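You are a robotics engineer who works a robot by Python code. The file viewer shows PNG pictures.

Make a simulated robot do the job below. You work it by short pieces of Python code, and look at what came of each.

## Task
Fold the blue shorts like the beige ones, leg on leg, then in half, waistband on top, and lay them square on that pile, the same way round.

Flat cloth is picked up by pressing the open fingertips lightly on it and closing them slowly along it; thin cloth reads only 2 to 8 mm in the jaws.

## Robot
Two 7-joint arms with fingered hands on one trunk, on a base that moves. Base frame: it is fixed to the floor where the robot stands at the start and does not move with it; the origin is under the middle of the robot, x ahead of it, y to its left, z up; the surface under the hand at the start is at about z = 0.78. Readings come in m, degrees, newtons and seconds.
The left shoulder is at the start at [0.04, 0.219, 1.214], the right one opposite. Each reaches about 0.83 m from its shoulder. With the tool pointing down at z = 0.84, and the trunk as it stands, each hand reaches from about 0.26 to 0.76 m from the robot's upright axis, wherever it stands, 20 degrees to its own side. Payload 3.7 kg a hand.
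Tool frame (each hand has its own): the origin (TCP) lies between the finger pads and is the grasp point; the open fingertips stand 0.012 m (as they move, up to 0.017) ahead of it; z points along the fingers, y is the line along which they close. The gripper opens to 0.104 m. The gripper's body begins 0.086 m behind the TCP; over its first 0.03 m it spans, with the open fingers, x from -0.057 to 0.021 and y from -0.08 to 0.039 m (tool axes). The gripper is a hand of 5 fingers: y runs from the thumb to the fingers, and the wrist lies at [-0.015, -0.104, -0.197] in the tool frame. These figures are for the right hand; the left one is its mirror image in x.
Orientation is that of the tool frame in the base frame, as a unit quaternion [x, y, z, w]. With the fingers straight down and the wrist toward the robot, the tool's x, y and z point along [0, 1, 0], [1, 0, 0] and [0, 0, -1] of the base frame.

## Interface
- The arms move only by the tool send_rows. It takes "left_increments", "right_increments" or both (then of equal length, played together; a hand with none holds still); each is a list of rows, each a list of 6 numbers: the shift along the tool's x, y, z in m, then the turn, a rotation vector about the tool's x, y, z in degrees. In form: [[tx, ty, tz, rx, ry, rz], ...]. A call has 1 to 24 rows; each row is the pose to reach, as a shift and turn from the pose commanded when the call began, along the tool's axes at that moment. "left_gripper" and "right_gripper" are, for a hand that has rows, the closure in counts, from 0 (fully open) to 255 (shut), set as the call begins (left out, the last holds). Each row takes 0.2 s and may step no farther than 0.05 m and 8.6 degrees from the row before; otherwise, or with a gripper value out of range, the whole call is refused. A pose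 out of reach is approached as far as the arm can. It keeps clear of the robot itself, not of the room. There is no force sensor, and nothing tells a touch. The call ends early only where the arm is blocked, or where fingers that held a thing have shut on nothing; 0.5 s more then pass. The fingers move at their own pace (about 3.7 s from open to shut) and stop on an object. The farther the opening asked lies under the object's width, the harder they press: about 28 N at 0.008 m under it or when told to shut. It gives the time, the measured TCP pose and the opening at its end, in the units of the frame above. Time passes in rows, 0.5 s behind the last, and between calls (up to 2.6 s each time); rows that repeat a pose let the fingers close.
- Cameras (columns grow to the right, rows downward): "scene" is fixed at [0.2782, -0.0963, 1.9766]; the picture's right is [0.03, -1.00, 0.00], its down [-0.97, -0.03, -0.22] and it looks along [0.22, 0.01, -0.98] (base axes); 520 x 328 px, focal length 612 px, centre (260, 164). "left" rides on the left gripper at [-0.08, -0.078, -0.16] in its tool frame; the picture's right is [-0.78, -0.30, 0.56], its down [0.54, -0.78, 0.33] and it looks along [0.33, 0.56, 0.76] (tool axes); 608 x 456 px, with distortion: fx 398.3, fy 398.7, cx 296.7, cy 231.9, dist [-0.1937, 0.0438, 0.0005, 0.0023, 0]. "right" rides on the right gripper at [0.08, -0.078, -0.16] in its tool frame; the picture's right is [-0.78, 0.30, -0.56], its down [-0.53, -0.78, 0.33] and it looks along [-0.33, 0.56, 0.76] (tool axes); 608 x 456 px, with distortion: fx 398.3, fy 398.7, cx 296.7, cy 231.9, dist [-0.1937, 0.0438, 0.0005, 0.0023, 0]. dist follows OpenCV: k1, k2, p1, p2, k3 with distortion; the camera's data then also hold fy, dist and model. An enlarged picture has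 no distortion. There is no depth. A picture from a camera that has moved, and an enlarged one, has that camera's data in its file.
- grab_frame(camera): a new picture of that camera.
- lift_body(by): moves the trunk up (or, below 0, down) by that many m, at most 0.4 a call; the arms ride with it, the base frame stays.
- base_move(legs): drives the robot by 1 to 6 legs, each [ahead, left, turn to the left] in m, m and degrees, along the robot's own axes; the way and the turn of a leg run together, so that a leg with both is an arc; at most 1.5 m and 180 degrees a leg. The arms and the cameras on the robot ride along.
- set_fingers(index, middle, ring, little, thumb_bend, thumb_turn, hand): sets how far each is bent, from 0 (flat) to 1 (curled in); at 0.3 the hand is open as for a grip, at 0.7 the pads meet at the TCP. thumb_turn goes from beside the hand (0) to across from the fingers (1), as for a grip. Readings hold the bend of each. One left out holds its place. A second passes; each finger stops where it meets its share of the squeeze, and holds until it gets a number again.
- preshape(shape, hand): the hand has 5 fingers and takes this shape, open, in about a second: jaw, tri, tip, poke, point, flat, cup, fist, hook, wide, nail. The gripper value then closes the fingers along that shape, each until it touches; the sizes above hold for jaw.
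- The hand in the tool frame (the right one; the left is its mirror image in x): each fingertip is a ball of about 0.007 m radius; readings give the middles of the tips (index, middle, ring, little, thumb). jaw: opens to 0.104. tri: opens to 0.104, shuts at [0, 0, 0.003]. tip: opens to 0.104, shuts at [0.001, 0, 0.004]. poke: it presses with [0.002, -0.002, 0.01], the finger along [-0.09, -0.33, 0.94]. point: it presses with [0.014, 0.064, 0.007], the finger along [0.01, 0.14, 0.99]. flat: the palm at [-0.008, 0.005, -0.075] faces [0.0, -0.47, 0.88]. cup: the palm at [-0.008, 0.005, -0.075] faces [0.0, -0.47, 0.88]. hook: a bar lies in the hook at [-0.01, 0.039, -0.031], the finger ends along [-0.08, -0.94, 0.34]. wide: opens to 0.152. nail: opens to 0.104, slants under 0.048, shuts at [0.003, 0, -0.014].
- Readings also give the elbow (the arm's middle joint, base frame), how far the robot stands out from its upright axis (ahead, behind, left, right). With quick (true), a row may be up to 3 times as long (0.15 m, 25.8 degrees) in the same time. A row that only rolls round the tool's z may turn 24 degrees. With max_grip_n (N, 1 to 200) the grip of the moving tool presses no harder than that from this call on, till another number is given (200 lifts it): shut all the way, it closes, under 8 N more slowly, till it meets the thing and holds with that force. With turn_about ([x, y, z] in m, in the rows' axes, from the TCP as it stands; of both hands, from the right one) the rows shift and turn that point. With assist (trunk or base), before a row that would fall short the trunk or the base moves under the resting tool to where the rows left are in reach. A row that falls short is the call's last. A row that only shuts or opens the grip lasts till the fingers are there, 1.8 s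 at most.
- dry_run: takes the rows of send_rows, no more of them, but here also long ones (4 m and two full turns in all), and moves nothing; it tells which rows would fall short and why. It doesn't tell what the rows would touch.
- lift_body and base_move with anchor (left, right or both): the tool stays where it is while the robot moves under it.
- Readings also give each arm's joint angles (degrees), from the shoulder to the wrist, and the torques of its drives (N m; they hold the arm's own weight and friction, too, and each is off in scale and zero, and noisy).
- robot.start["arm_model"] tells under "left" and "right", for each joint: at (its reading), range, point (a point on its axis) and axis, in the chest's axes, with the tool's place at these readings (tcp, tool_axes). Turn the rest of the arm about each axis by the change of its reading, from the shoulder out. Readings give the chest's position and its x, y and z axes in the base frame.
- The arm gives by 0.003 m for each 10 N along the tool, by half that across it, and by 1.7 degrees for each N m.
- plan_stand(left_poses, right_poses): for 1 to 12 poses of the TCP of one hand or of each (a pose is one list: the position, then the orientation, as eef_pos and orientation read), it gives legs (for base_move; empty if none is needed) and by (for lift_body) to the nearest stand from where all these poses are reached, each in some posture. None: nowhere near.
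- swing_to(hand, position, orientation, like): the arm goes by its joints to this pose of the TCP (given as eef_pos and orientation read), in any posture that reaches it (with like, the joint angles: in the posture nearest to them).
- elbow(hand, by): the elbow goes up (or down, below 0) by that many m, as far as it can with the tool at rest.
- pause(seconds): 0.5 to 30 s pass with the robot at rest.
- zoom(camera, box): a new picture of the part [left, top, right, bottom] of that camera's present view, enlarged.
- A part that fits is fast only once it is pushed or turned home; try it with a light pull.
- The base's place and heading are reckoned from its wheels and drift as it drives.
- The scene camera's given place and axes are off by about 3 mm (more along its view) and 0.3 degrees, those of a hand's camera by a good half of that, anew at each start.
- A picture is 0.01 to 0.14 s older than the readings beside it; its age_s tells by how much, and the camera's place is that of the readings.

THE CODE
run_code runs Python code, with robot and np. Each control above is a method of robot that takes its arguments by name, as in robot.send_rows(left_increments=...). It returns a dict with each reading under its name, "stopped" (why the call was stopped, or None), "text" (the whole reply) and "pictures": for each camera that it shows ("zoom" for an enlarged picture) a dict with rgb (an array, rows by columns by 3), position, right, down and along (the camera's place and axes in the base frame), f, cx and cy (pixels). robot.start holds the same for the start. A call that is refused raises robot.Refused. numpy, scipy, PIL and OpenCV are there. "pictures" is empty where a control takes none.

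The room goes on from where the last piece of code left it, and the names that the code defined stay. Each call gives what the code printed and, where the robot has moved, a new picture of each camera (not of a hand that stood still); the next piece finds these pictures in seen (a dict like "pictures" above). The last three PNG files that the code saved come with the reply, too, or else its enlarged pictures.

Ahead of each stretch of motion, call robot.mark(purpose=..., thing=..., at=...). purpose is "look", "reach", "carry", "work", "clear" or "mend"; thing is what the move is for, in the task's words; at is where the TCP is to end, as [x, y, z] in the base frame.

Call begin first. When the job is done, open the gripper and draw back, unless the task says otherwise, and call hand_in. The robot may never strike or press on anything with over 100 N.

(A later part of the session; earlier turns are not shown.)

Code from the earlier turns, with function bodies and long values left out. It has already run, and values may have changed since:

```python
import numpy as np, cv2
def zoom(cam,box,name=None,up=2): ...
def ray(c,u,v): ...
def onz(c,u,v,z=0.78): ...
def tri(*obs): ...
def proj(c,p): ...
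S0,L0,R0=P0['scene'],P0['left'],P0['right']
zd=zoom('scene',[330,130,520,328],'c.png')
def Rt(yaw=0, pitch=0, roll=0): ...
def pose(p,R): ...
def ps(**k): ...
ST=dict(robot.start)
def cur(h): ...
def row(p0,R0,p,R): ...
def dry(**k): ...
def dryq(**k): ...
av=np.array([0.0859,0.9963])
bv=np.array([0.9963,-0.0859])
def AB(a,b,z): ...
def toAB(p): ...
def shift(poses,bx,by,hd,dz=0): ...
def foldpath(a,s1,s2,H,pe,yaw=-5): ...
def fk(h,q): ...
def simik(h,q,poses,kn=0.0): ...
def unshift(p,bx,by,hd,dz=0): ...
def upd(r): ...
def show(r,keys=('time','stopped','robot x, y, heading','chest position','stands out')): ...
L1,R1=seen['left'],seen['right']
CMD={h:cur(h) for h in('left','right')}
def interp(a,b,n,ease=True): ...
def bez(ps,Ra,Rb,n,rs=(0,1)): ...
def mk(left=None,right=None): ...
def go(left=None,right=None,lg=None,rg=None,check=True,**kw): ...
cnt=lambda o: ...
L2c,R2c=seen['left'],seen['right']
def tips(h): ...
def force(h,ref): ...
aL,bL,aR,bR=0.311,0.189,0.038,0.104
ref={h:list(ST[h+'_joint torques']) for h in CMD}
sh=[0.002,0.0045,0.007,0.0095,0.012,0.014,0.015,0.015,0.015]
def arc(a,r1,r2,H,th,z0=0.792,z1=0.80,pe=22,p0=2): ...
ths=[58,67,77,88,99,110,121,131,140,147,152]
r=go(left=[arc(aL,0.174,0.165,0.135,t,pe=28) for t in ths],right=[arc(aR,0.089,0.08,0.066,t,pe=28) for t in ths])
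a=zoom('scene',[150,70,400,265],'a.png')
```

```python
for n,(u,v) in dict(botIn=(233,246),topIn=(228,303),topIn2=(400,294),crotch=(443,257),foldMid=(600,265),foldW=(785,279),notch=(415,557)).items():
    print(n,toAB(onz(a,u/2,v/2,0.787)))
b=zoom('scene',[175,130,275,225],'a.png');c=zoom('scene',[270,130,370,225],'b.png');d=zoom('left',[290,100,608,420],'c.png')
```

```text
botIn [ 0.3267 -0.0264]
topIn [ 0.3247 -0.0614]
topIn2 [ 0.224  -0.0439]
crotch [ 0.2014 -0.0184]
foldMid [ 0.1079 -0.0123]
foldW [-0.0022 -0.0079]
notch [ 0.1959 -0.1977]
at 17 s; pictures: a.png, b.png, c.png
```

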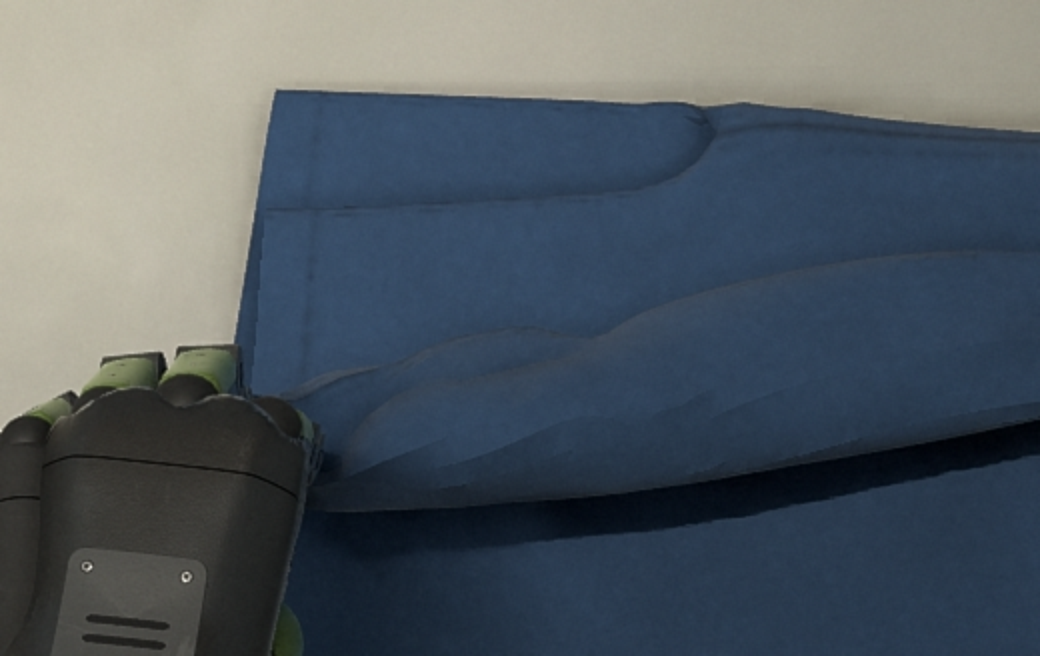

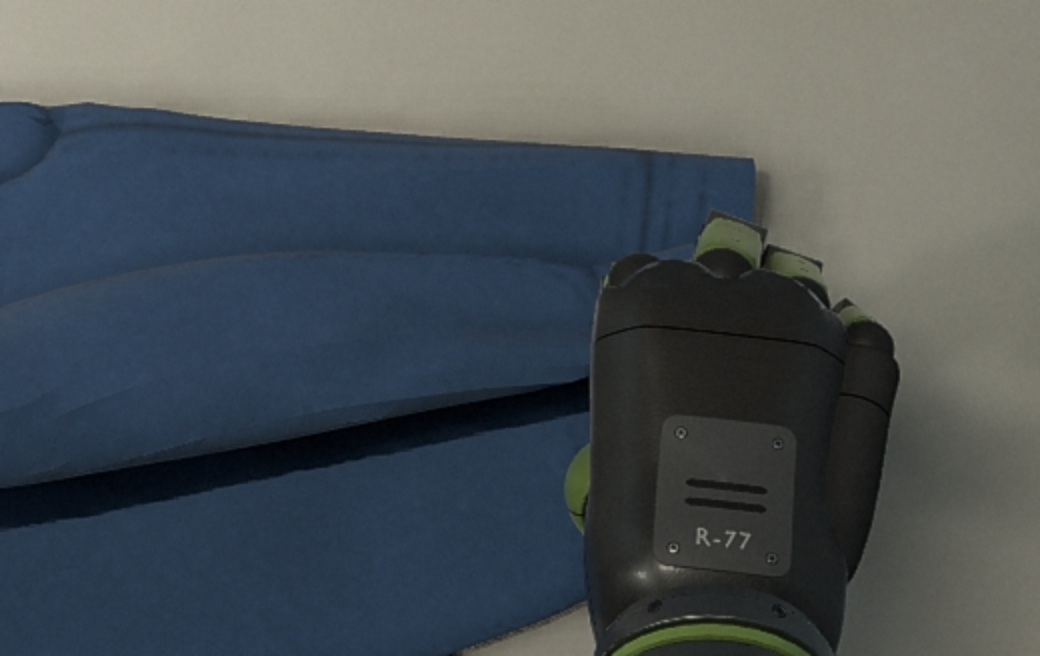

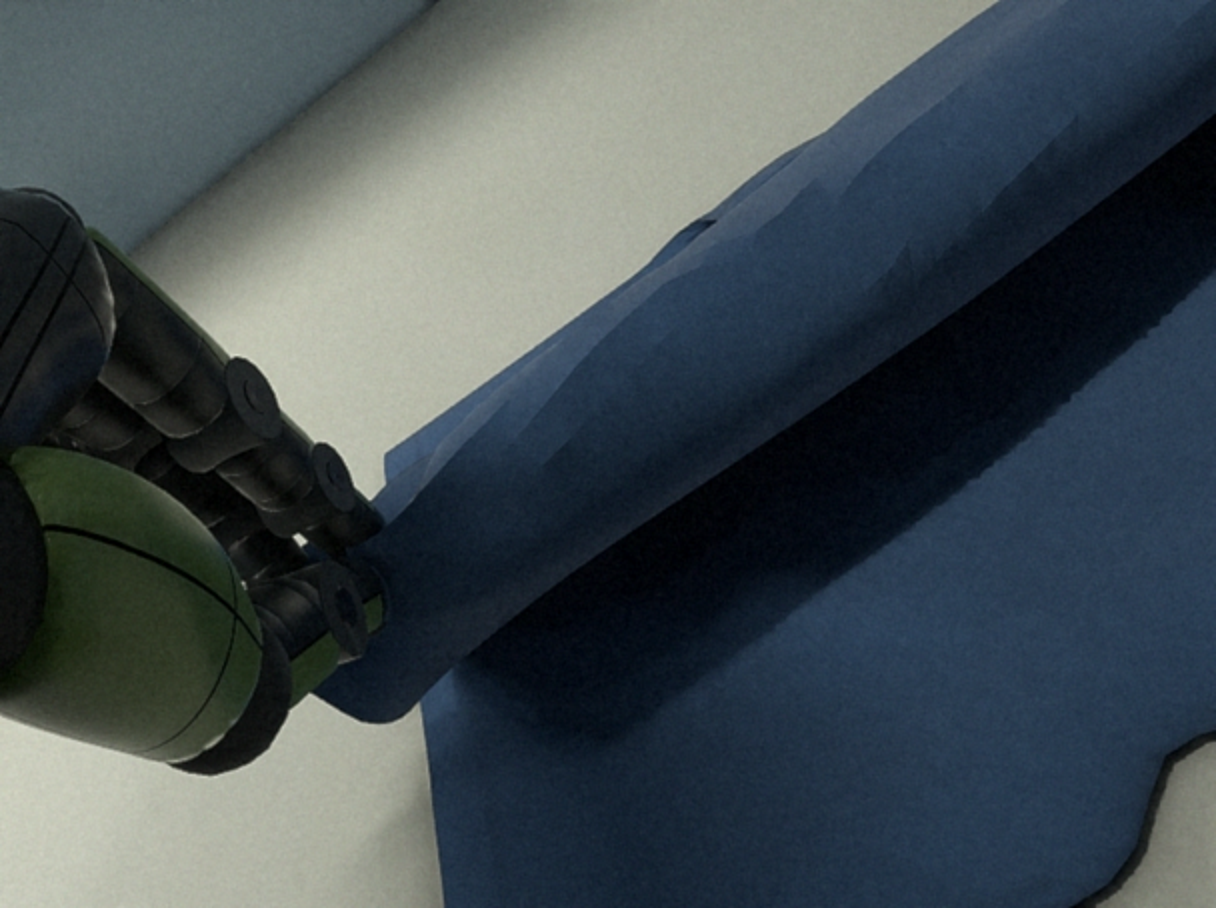

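```python
from scipy.interpolate import PchipInterpolator as PC
def spl(a,pts,n,yaw=-5):
    pts=np.array(pts,float); f=PC(np.linspace(0,1,len(pts)),pts)
    s=np.linspace(0,1,n+1)[1:]; s=0.6*s+0.4*(3*s*s-2*s**3)
    return [(AB(a,b,z),Rt(yaw,p)) for b,z,p in f(s)]
robot.mark(purpose='mend',thing='top leg of the blue shorts, drawn too far',at=[float(x) for x in AB(aL,-0.125,0.812)])
bl=toAB(CMD['left'][0])[1];zl_=CMD['left'][0][2];br=toAB(CMD['right'][0])[1];zr_=CMD['right'][0][2]
Lq=spl(aL,[(bl,zl_,24),(-0.085,0.912,20),(-0.025,0.945,15),(0.008,0.948,12),(-0.012,0.916,12),(-0.055,0.872,15),(-0.095,0.834,18),(-0.122,0.813,20)],22)
Rq=spl(aR,[(br,zr_,24),(-0.042,0.852,20),(-0.012,0.866,15),(0.006,0.867,12),(-0.004,0.851,12),(-0.024,0.832,15),(-0.042,0.817,18),(-0.054,0.81,20)],22)
r=go(left=Lq,right=Rq)
a=zoom('scene',[150,70,400,265],'a.png')
```

```text
left err [-0.0007 -0.0005  0.0008] [-0.1 -0.2 -0. ]
right err [-0.0009 -0.0006  0.0011] [-0.1 -0.1  0.1]
{'time': 21.4, 'stopped': None, 'robot x, y, heading': [0.1318, 0.0601, -5.5], 'chest position': [0.1361, 0.0566, 1.2135], 'stands out': [0.46, 0.31, 0.39, 0.4]}
left [0.4882, 0.0468, 0.8138] [0.726, 0.665, 0.118, 0.13] open 0.0 elbow [0.3991, 0.36, 0.9881] q [41.7, 23.0, -101.7, 119.5, -20.1, -99.4, 98.2] tq [8.42, -0.49, 4.03, 4.29, -1.11, -0.2, -0.04]
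right [0.5323, -0.2311, 0.8111] [0.725, 0.666, 0.118, 0.129] open 0.0 elbow [0.077, -0.2729, 0.9259] q [-17.3, 21.5, -4.2, 121.2, 2.4, -45.6, 20.0] tq [4.45, 2.24, 2.39, 5.1, -0.23, 1.03, -0.01]
at 22 s; pictures: scene, right, left, a.png
```

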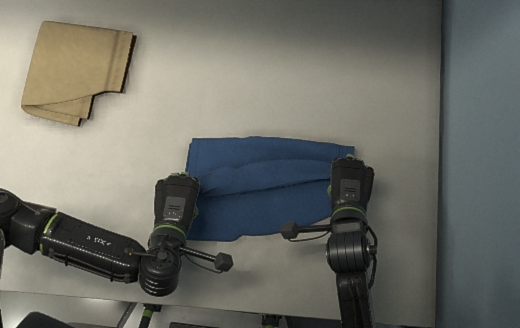

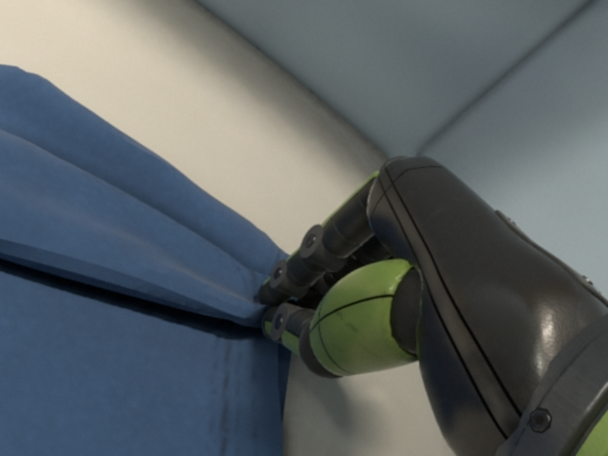

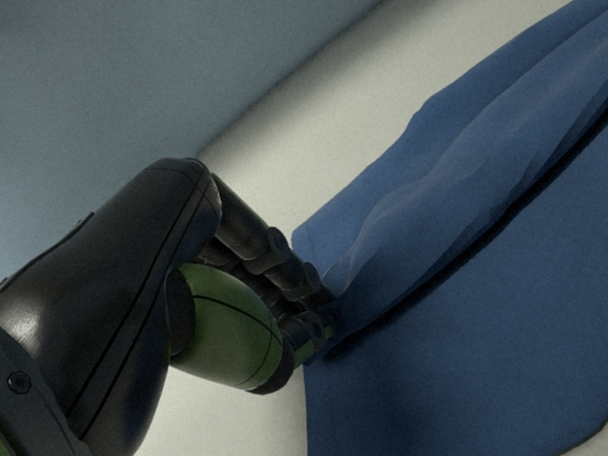

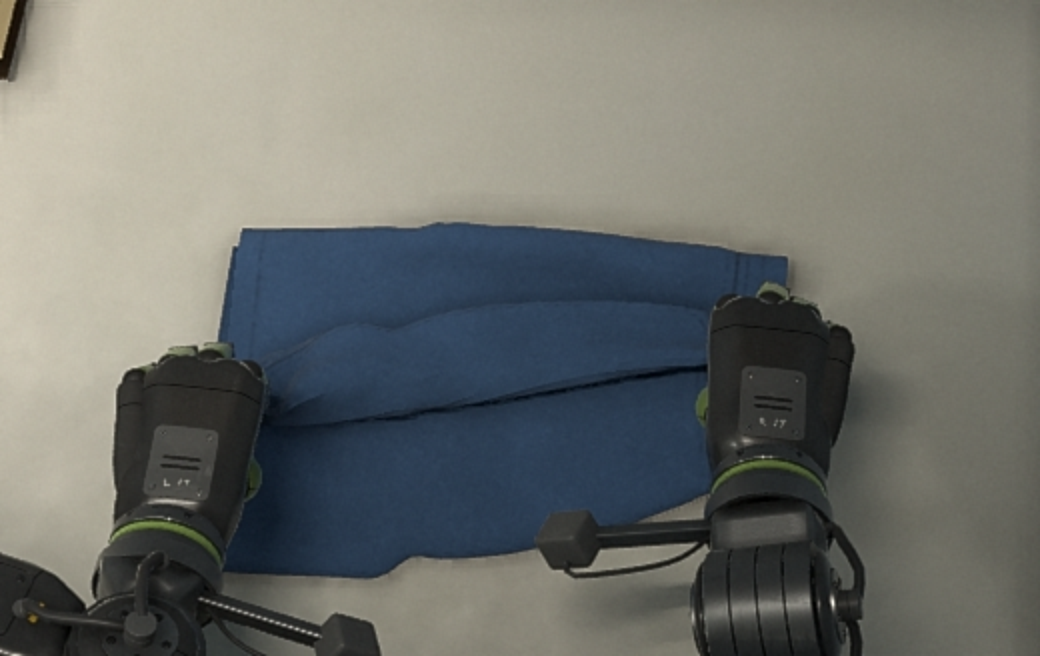

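```python
for n,(u,v) in dict(botIn=(233,247),topIn=(243,229),crotch=(440,223),foldMid=(600,231),foldW=(788,257),notch=(415,557),tailMid=(560,300),roll=(560,392)).items():
    print(n,toAB(onz(a,u/2,v/2,0.787)))
robot.mark(purpose='work',thing='fold the blue shorts leg on leg',at=[float(x) for x in AB(aL+0.003,-0.138,0.803)])
r=go(left=interp(CMD['left'],(AB(aL+0.003,-0.138,0.804),Rt(-5,20)),4),right=interp(CMD['right'],(AB(aR+0.001,-0.07,0.803),Rt(-5,20)),4))
a=zoom('scene',[150,70,400,265],'a.png')
```

```text
botIn [ 0.3266 -0.0271]
topIn [ 0.3223 -0.0153]
crotch [0.2057 0.0022]
foldMid [0.1101 0.0086]
foldW [-0.0029  0.0058]
notch [ 0.1959 -0.1977]
tailMid [ 0.1293 -0.0364]
roll [ 0.1233 -0.0916]
left err [-0.001  0.     0.001] [-0.1 -0.2  0.1]
right err [-0.0009  0.0003  0.0014] [-0.1 -0.1  0.1]
{'time': 22.7, 'stopped': None, 'robot x, y, heading': [0.1318, 0.0601, -5.5], 'chest position': [0.1359, 0.0567, 1.2134], 'stands out': [0.44, 0.31, 0.39, 0.4]}
left [0.4722, 0.0517, 0.805] [0.725, 0.666, 0.118, 0.13] open 0.0 elbow [0.394, 0.361, 0.9831] q [40.4, 23.1, -104.2, 119.9, -22.3, -100.6, 99.9] tq [7.46, -0.33, 3.47, 5.15, -0.99, -0.28, -0.11]
right [0.5164, -0.2278, 0.8044] [0.725, 0.666, 0.118, 0.129] open 0.0 elbow [0.0602, -0.268, 0.9289] q [-20.7, 20.8, -3.8, 122.3, 1.2, -43.7, 20.2] tq [3.25, 2.19, 2.08, 4.6, -0.22, 0.86, -0.03]
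at 23 s; pictures: scene, right, left, a.png
```

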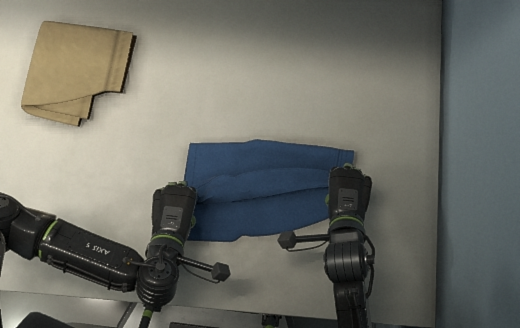

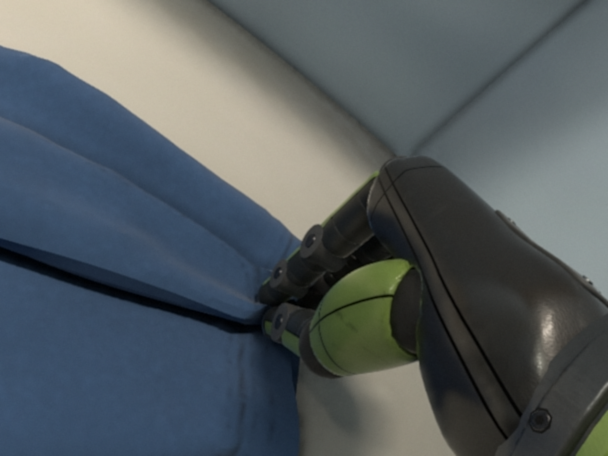

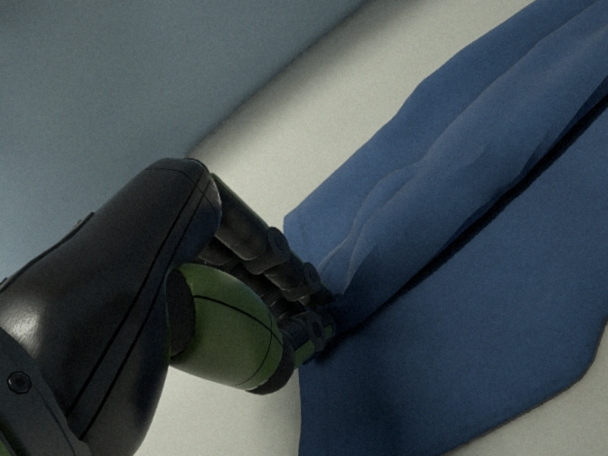

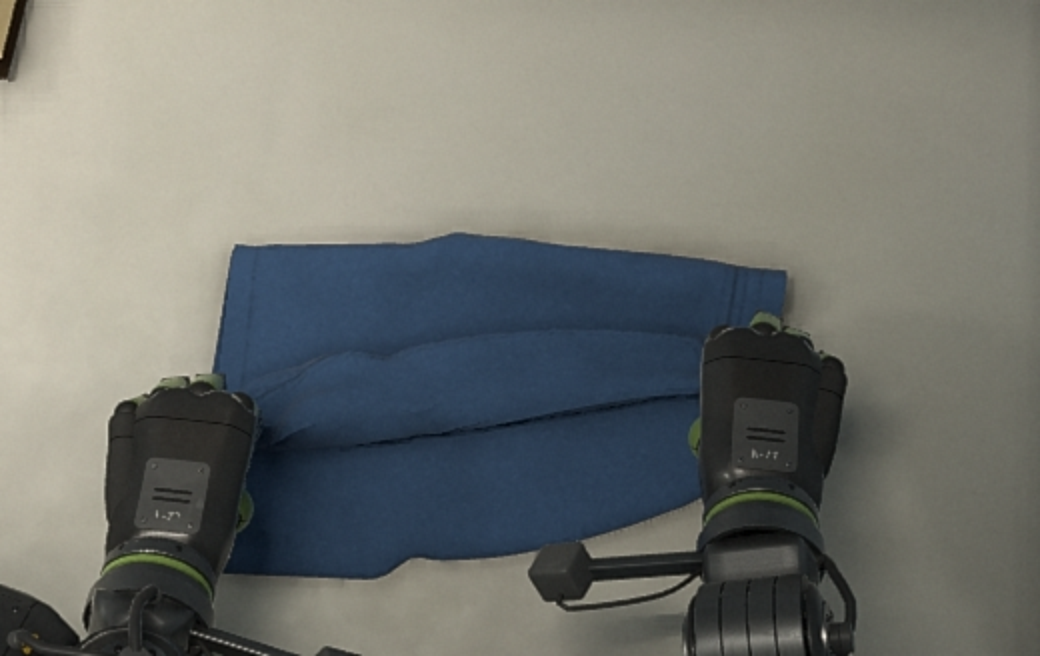

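```python
robot.mark(purpose='clear',thing='blue shorts, top leg',at=[float(x) for x in AB(aL,-0.165,0.86)])
st=[(0.002,0.001,20),(0.005,0.002,19),(0.009,0.004,18),(0.013,0.008,16),(0.018,0.016,14),(0.023,0.028,12),(0.026,0.042,10),(0.027,0.054,8)]
r=go(left=[(AB(aL+0.003,-0.138-db,0.804+dz),Rt(-5,p)) for db,dz,p in st],right=[(AB(aR+0.001,-0.07-db,0.803+dz),Rt(-5,p)) for db,dz,p in st],lg=cnt(0.045),rg=cnt(0.045))
a=zoom('scene',[150,70,400,265],'a.png')
```

```text
left err [-0.0008 -0.0006  0.0008] [ 0.  -0.1  0.1]
right err [-0.0003  0.0002  0.0017] [ 0.1 -0.2  0. ]
{'time': 24.9, 'stopped': None, 'robot x, y, heading': [0.1318, 0.0601, -5.5], 'chest position': [0.1363, 0.0565, 1.2135], 'stands out': [0.44, 0.31, 0.38, 0.43]}
left [0.4455, 0.0534, 0.8588] [0.735, 0.675, 0.048, 0.052] open 0.0456 elbow [0.4059, 0.3559, 0.9919] q [42.7, 22.4, -93.9, 132.0, -4.2, -109.9, 92.4] tq [8.45, -0.73, 3.54, 4.32, -1.04, 0.02, -0.08]
right [0.4901, -0.2256, 0.8587] [0.735, 0.674, 0.049, 0.052] open 0.0449 elbow [0.093, -0.299, 0.933] q [-14.1, 26.2, -2.7, 134.5, 11.3, -72.4, 20.7] tq [5.15, 3.76, 2.2, 3.63, -0.1, 0.83, -0.07]
at 25 s; pictures: scene, right, left, a.png
```

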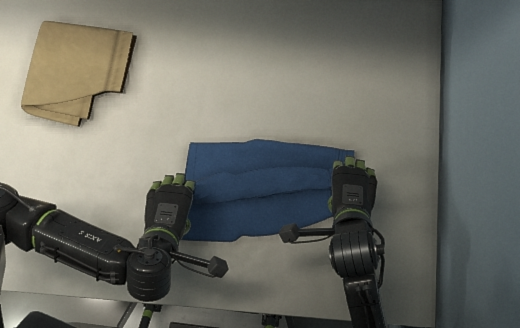

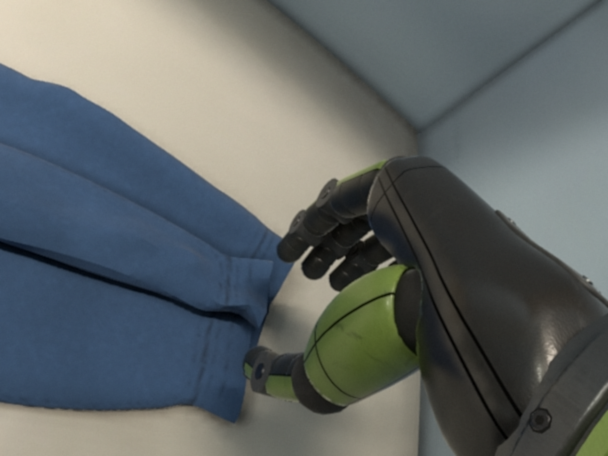

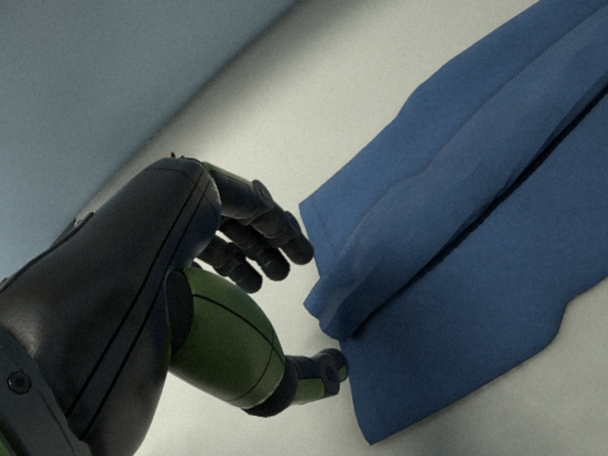

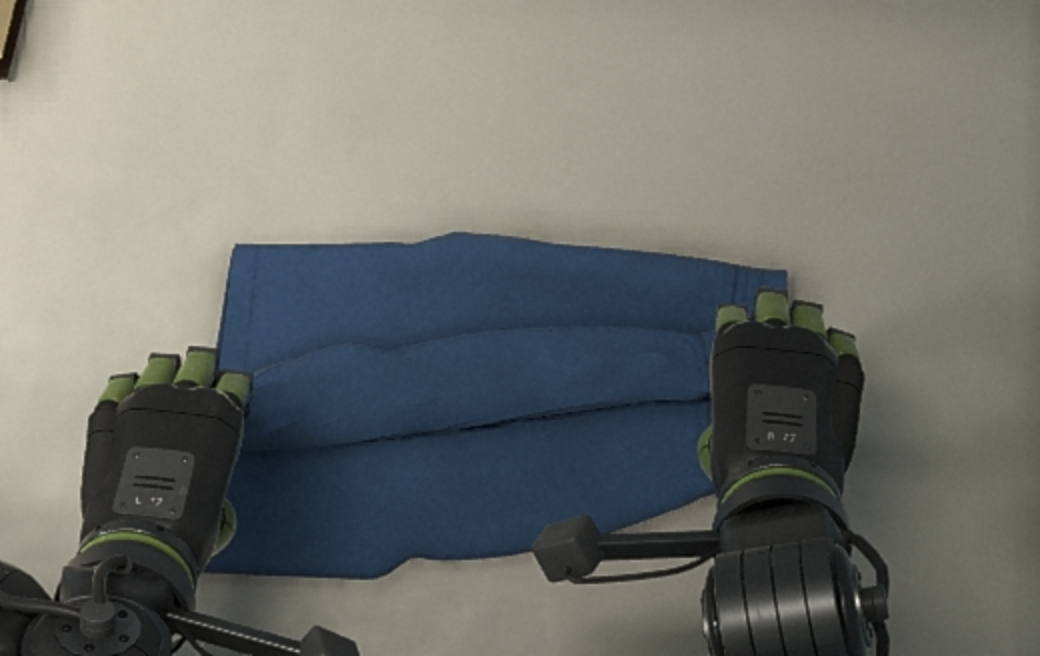

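```python
zl1=zoom('left',[270,150,500,400],'a.png');zr1=zoom('right',[90,170,330,400],'b.png');zs1=zoom('scene',[180,130,360,245],'c.png',3)
```

```text
at 25 s; pictures: a.png, b.png, c.png
```

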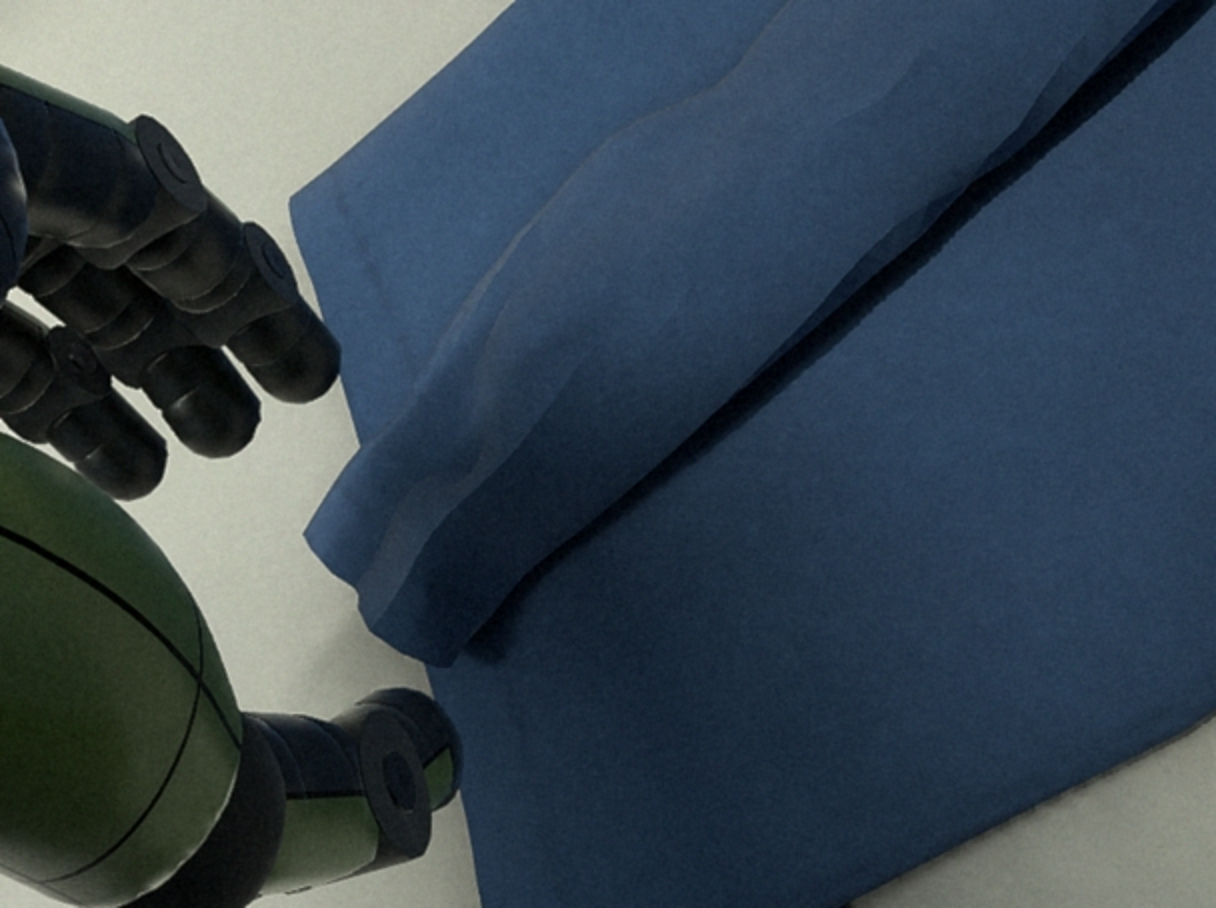

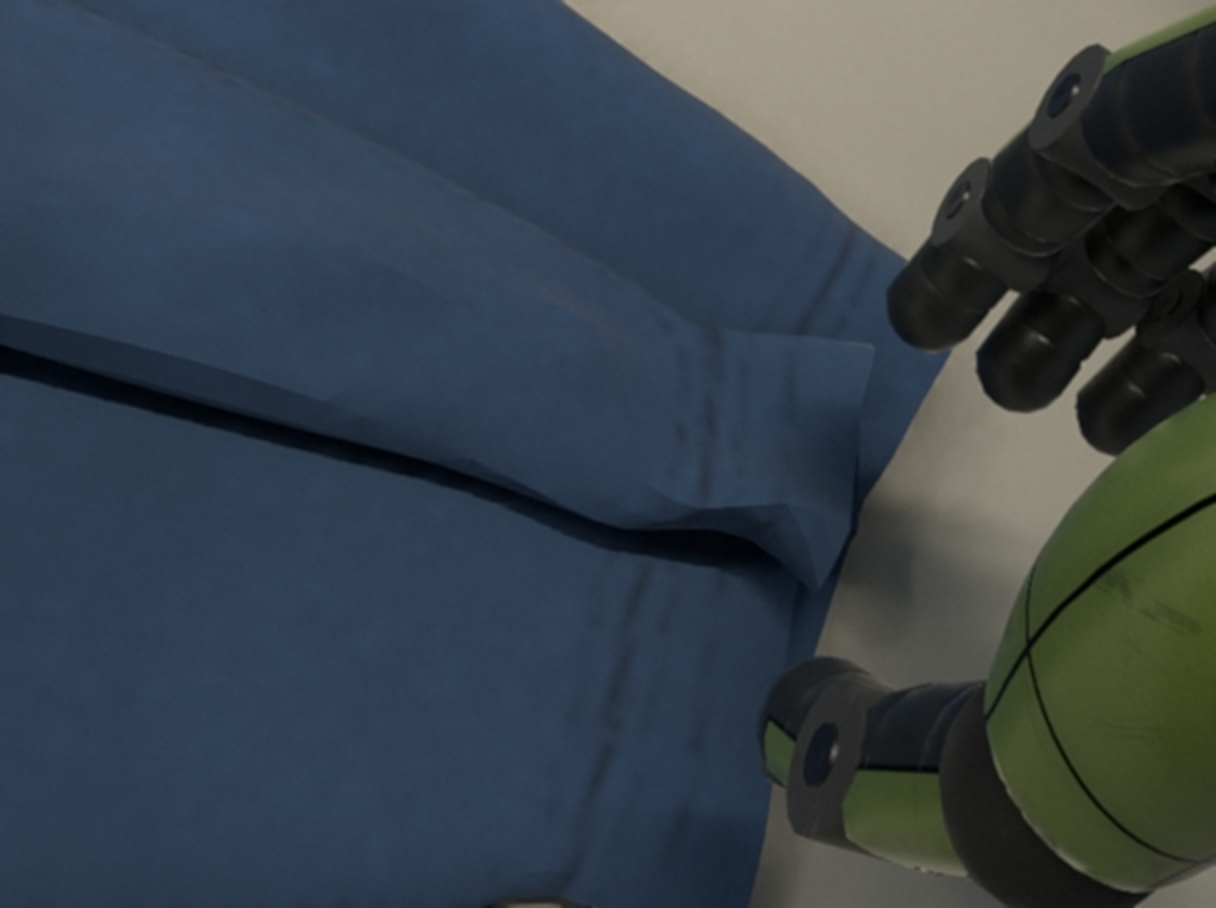

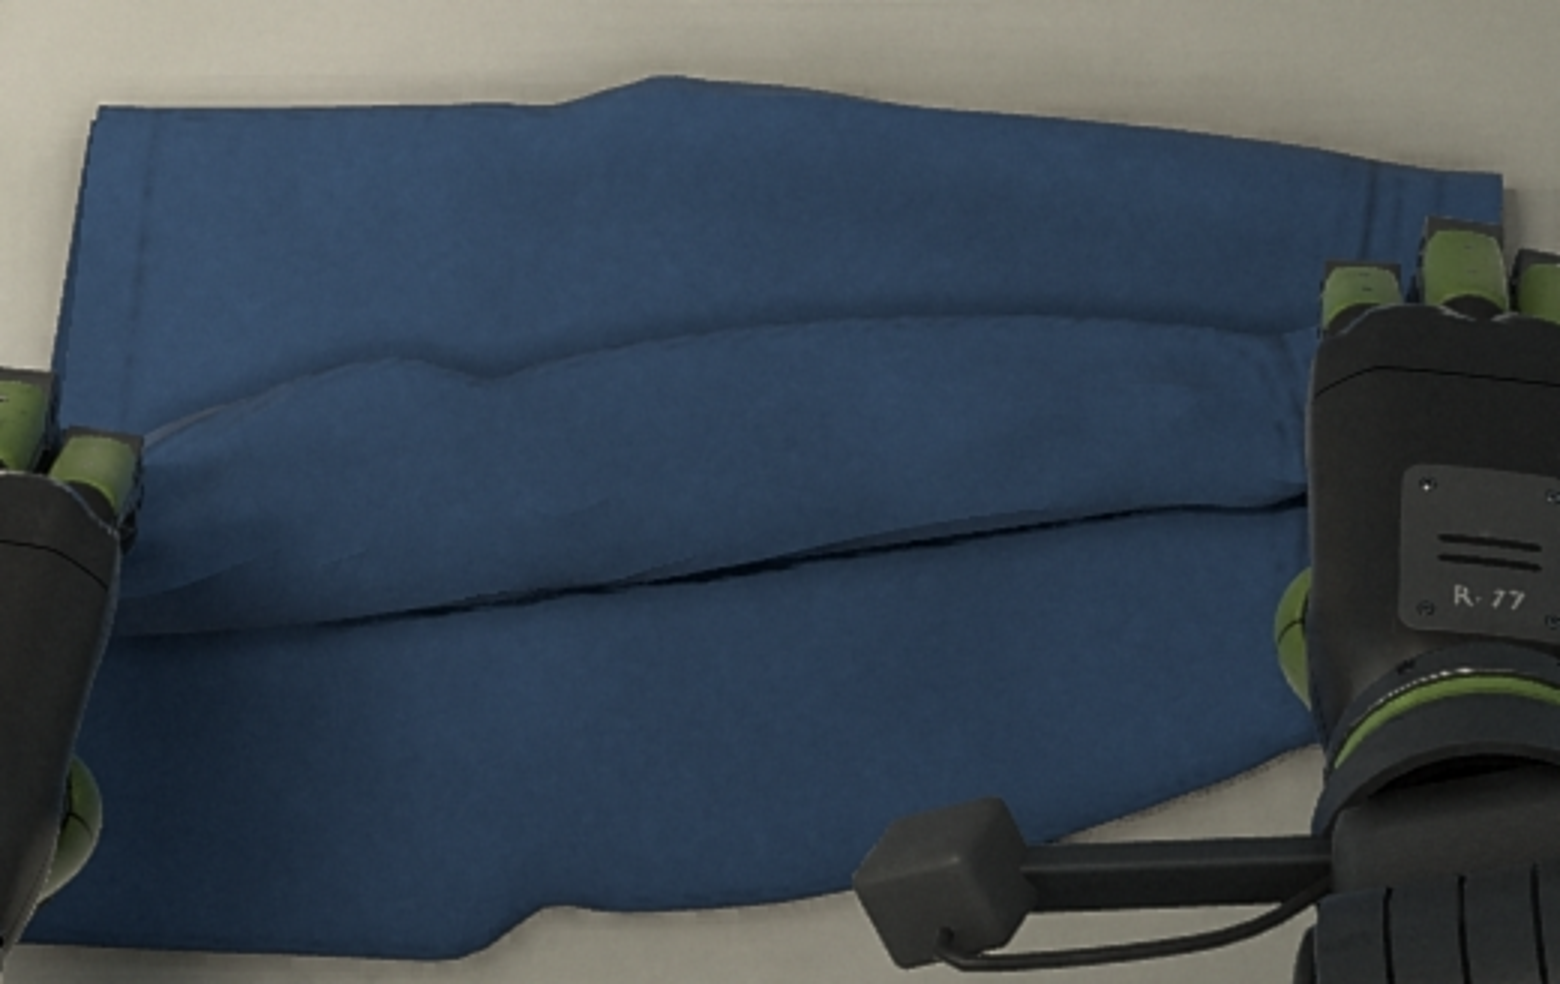

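```python
def cor(c,da=0.011,db=0.002):
    c=dict(c); c['position']=np.array(c['position'])+np.r_[da*av+db*bv,0]; return c
def T(*o):
    p,e=tri(*o); return toAB(p).round(4),round(p[2],4),e
Lc,Rc=seen['left'],seen['right']; S=cor(zs1)
print('hem near out',toAB(onz(Lc,370,444,0.782)),'notch near',toAB(onz(Lc,561,317,0.782)),T((Lc,561,317),(S,541/3,906/3)))
print('waist near',toAB(onz(Rc,236,421,0.782)),toAB(onz(Rc,193,404,0.782)))
print('top inner hem',T((zl1,289/2,202/2),(S,100/3,106/3)))
print('tail notch',T((zl1,722/2,82/2),(S,487/3,378/3)))
print('tail bump',T((zl1,612/2,138/2),(S,400/3,357/3)))
print('tail wb',T((zr1,718/2,328/2),(S,1283/3,335/3)))
print('fold crotch',T((Lc,412,92),(S,660/3,76/3)))
for u,v in[(150,445),(250,392),(400,357),(487,378),(700,330),(900,315),(1100,318),(1283,335)]: print('edge',toAB(onz(S,u/3,v/3,0.79)))
for u,v in[(150,632),(400,612),(700,572),(900,540),(1100,510),(1283,503)]: print('roll',toAB(onz(S,u/3,v/3,0.795)))
```

```text
hem near out [ 0.3367 -0.2215] notch near [ 0.2124 -0.2048] (array([ 0.2104, -0.1935]), np.float64(0.7449), [0.0018, 0.0018])
waist near [ 0.011  -0.1373] [ 0.0403 -0.1385]
top inner hem (array([ 0.3361, -0.0204]), np.float64(0.7794), [0.0013, 0.0013])
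tail notch (array([ 0.2342, -0.078 ]), np.float64(0.7917), [0.0033, 0.0033])
tail bump (array([ 0.2564, -0.0752]), np.float64(0.7921), [0.0016, 0.0016])
tail wb (array([ 0.0569, -0.0471]), np.float64(0.7982), [0.0006, 0.0006])
fold crotch (array([ 0.2048, -0.0018]), np.float64(0.7927), [0.0016, 0.0016])
edge [ 0.3128 -0.1021]
edge [ 0.2916 -0.087 ]
edge [ 0.2582 -0.0747]
edge [ 0.2376 -0.0773]
edge [ 0.19   -0.0602]
edge [ 0.1443 -0.0512]
edge [ 0.0981 -0.0464]
edge [ 0.0556 -0.0455]
roll [ 0.3061 -0.146 ]
roll [ 0.2501 -0.1347]
roll [ 0.1832 -0.1175]
roll [ 0.1386 -0.1048]
roll [ 0.0939 -0.0924]
roll [ 0.0524 -0.0859]
at 25 s; pictures: none, as the robot has not moved
```

```python
robot.mark(purpose='mend',thing='turned-back edge of the blue shorts',at=[float(x) for x in AB(0.17,-0.19,0.80)])
Rs=Rt(-82,1,8)
p1=AB(0.17,-0.043,0.815)
Lq=bez([CMD['left'][0],AB(0.26,-0.10,0.885),AB(0.17,-0.04,0.87),p1],CMD['left'][1],Rs,15,rs=(0,0.92))
Rq=interp(CMD['right'],(AB(0.0,-0.09,0.89),Rt(5,8)),8); Rq+= [Rq[-1]]*(len(Lq)-len(Rq))
sw=interp((p1,Rs),(AB(0.17,-0.046,0.798),Rs),2)+interp((AB(0.17,-0.046,0.798),Rs),(AB(0.17,-0.2,0.798),Rs),6)
print(robot.dry_run(**mk(Lq+sw,Rq+[Rq[-1]]*8))['text'])
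r=go(left=Lq,right=Rq,lg=0)
print([ (toAB(t).round(3),round(t[2],4)) for t in tips('left')])
zl1=zoom('left',[150,100,608,456],'a.png')
```

```text
every row is in reach
left fingertips at the last pose, as now bent (base frame): [[0.397, -0.116, 0.795], [0.413, -0.114, 0.797], [0.429, -0.113, 0.803], [0.443, -0.112, 0.819], [0.394, -0.056, 0.795]]
right fingertips at the last pose, as now bent (base frame): [[0.522, -0.256, 0.891], [0.524, -0.273, 0.891], [0.525, -0.29, 0.895], [0.526, -0.304, 0.908], [0.463, -0.268, 0.884]]
left err [-0.0003  0.0008  0.0011] [-0.   0.1  0.1]
right err [0.0004 0.0003 0.0013] [ 0.1  0.  -0.2]
{'time': 28.4, 'stopped': None, 'robot x, y, heading': [0.1318, 0.0601, -5.5], 'chest position': [0.1377, 0.0565, 1.2134], 'stands out': [0.49, 0.31, 0.32, 0.5]}
left [0.5552, -0.0991, 0.8161] [0.995, 0.071, 0.069, 0.004] open 0.0955 elbow [0.493, 0.283, 1.104] q [70.5, 10.3, -103.3, 87.2, 54.6, -36.5, 12.5] tq [13.82, -0.59, 6.69, 2.89, -0.33, 0.76, 0.01]
right [0.4944, -0.265, 0.8913] [0.675, 0.734, 0.052, 0.046] open 0.0449 elbow [0.097, -0.3591, 0.9691] q [-14.0, 38.4, 7.5, 133.1, 34.0, -69.6, 12.2] tq [4.02, 7.17, 3.37, 3.1, -0.03, 0.92, 0.0]
[(array([ 0.113, -0.035]), np.float64(0.8131)), (array([ 0.116, -0.018]), np.float64(0.8144)), (array([ 0.119, -0.003]), np.float64(0.8207)), (array([0.125, 0.009]), np.float64(0.8412)), (array([ 0.228, -0.056]), np.float64(0.8129))]
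at 29 s; pictures: scene, right, left, a.png
```

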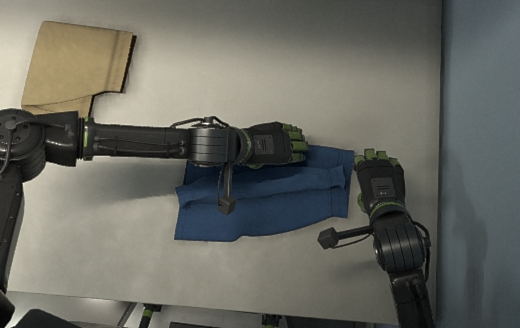

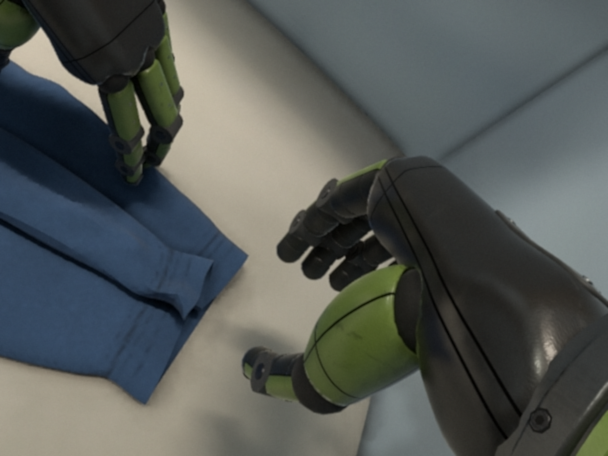

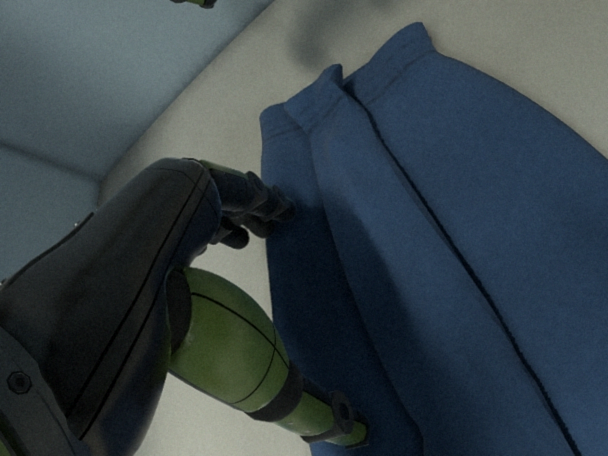

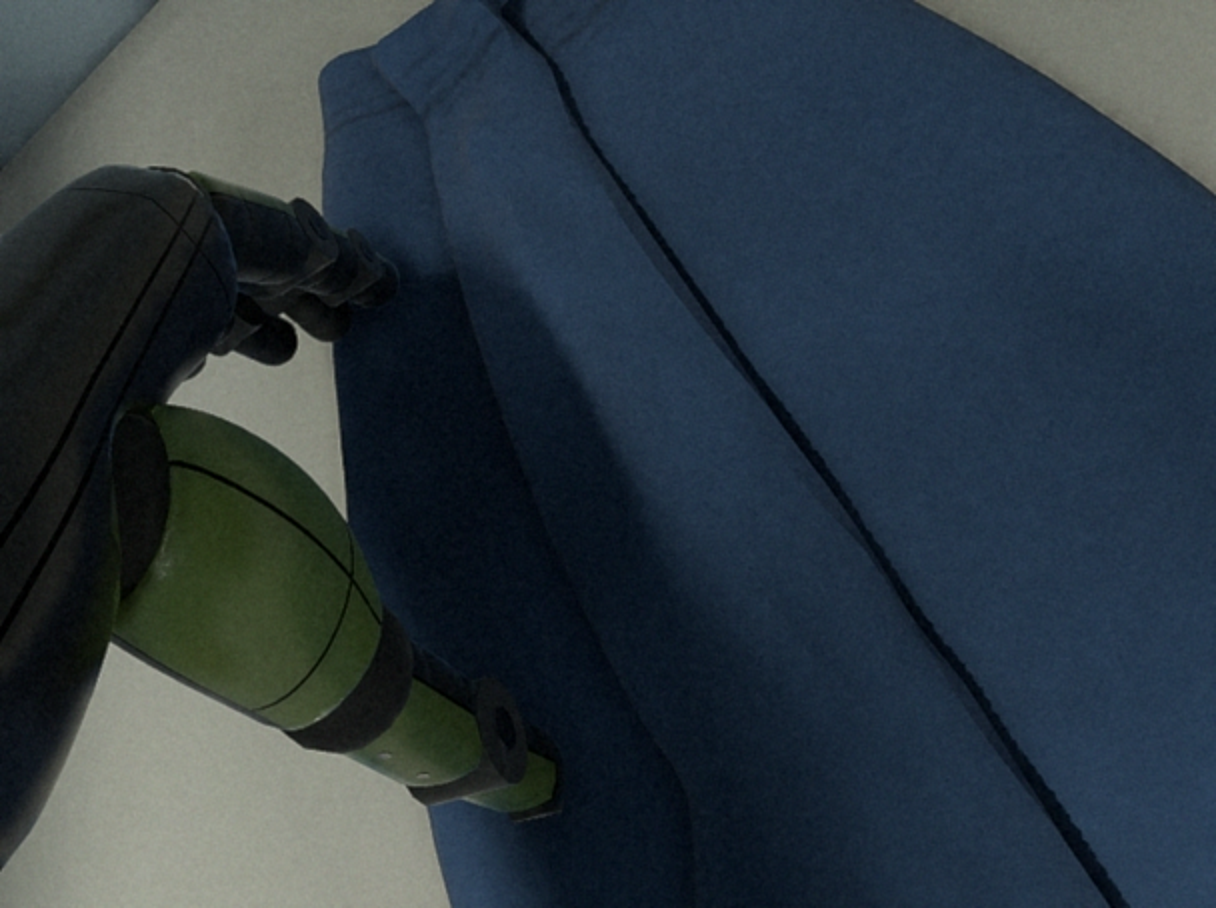

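```python
zw=zoom('scene',[330,290,460,328],'a.png')
for u in(490,530,560): print(u,onz(cor(zd),u/2,322,0.0),onz(cor(zd),u/2,322,0.1))
print(onz(cor(S0),441,5),onz(cor(S0),438,170))
Rc=seen['right']; Lc=seen['left']
# the vertical corner line of the room, seen by hand cameras from different places
def plane(c,p,q):
    o,d1=ray(c,*p);_,d2=ray(c,*q); n=np.cross(d1,d2); return o,n/np.linalg.norm(n)
for c,p,q in[(R0,(380,119),(545,2)),(R1,(362,142),(568,2)),(R2c,(465,178),(606,107)),(Rc,(445,157),(606,42)),(Lc,(98,180),(2,145))]:
    print(plane(c,p,q))
```

```text
490 [ 0.2234 -0.3814  0.    ] [ 0.2263 -0.3664  0.1   ]
530 [ 0.2246 -0.4191  0.    ] [ 0.2275 -0.4022  0.1   ]
560 [ 0.2255 -0.4474  0.    ] [ 0.2284 -0.4291  0.1   ]
[ 0.9108 -0.451   0.78  ] [ 0.5506 -0.4331  0.78  ]
(array([ 0.3451, -0.2208,  1.1656]), array([-0.3866, -0.9221, -0.0153]))
(array([ 0.4602, -0.1935,  1.1655]), array([-0.4909, -0.871 , -0.0199]))
(array([ 0.6221, -0.1717,  0.9868]), array([-0.6741, -0.7386, -0.0051]))
(array([ 0.3885, -0.1937,  1.0397]), array([-0.4347, -0.9004,  0.0191]))
(array([ 0.4431, -0.0355,  0.9617]), array([-0.6505, -0.7595,  0.0059]))
at 31 s; pictures: a.png
```

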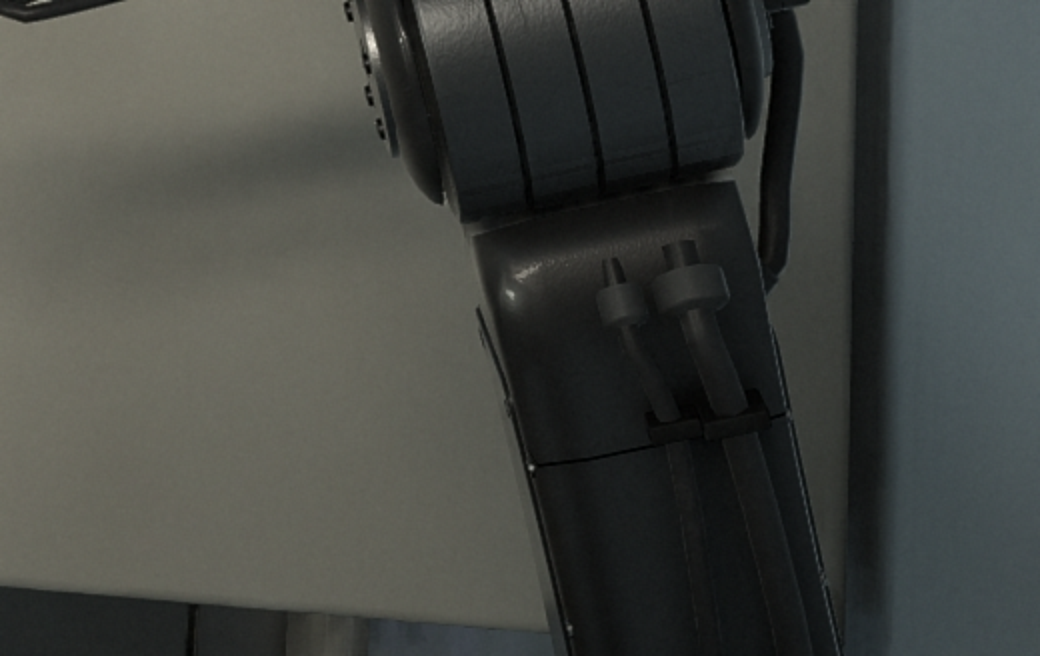

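```python
r=upd(robot.elbow(hand='right',by=-0.03)); show(r)
ref={h:list(ST[h+'_joint torques']) for h in CMD}
Lq=[(AB(0.17,-0.043,0.806),Rs),(AB(0.17,-0.046,0.799),Rs)]+[(AB(0.17,b,0.798),Rs) for b in(-0.054,-0.066,-0.08,-0.095,-0.11,-0.124,-0.135)]
r=go(left=Lq)
print(force('left',ref['left']))
a=zoom('scene',[150,110,400,265],'a.png'); b=zoom('right',[0,60,300,420],'b.png')
```

```text
{'time': 33.4, 'stopped': None, 'robot x, y, heading': [0.1318, 0.06, -5.5], 'chest position': [0.137, 0.0562, 1.2135], 'stands out': [0.5, 0.31, 0.32, 0.45]}
left [0.5552, -0.0995, 0.8157] [0.995, 0.071, 0.069, 0.004] open 0.0955 elbow [0.493, 0.283, 1.104] q [70.4, 10.3, -103.3, 87.0, 54.7, -36.4, 12.3] tq [14.36, -1.61, 6.79, 2.62, -0.28, 0.78, -0.03]
right [0.494, -0.2651, 0.8909] [0.675, 0.734, 0.052, 0.046] open 0.0449 elbow [0.1031, -0.3179, 0.941] q [-12.1, 29.0, 11.3, 133.0, 33.1, -75.2, 3.4] tq [5.5, 4.75, 2.96, 3.14, 0.07, 0.85, -0.01]
left err [-0.0007  0.0001  0.0012] [-0.   0.1  0.1]
{'time': 35.9, 'stopped': None, 'robot x, y, heading': [0.1318, 0.0601, -5.5], 'chest position': [0.1364, 0.0555, 1.2132], 'stands out': [0.45, 0.31, 0.33, 0.45]}
left [0.4631, -0.0919, 0.7992] [0.995, 0.071, 0.069, 0.004] open 0.0955 elbow [0.473, 0.298, 1.0622] q [61.9, 12.7, -102.8, 102.3, 33.7, -46.7, 28.4] tq [11.81, -1.71, 5.21, 3.31, -0.43, 0.74, -0.04]
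right [0.4937, -0.2655, 0.8913] [0.676, 0.734, 0.052, 0.046] open 0.0449 elbow [0.1041, -0.3179, 0.941] q [-12.0, 29.1, 11.3, 133.0, 33.1, -75.3, 3.6] tq [5.28, 4.41, 2.71, 3.13, -0.07, 0.99, -0.01]
(array([-2.55, -0.1 , -1.58,  0.69, -0.15, -0.04, -0.01]), 4.1)
at 36 s; pictures: scene, left, a.png, b.png
```

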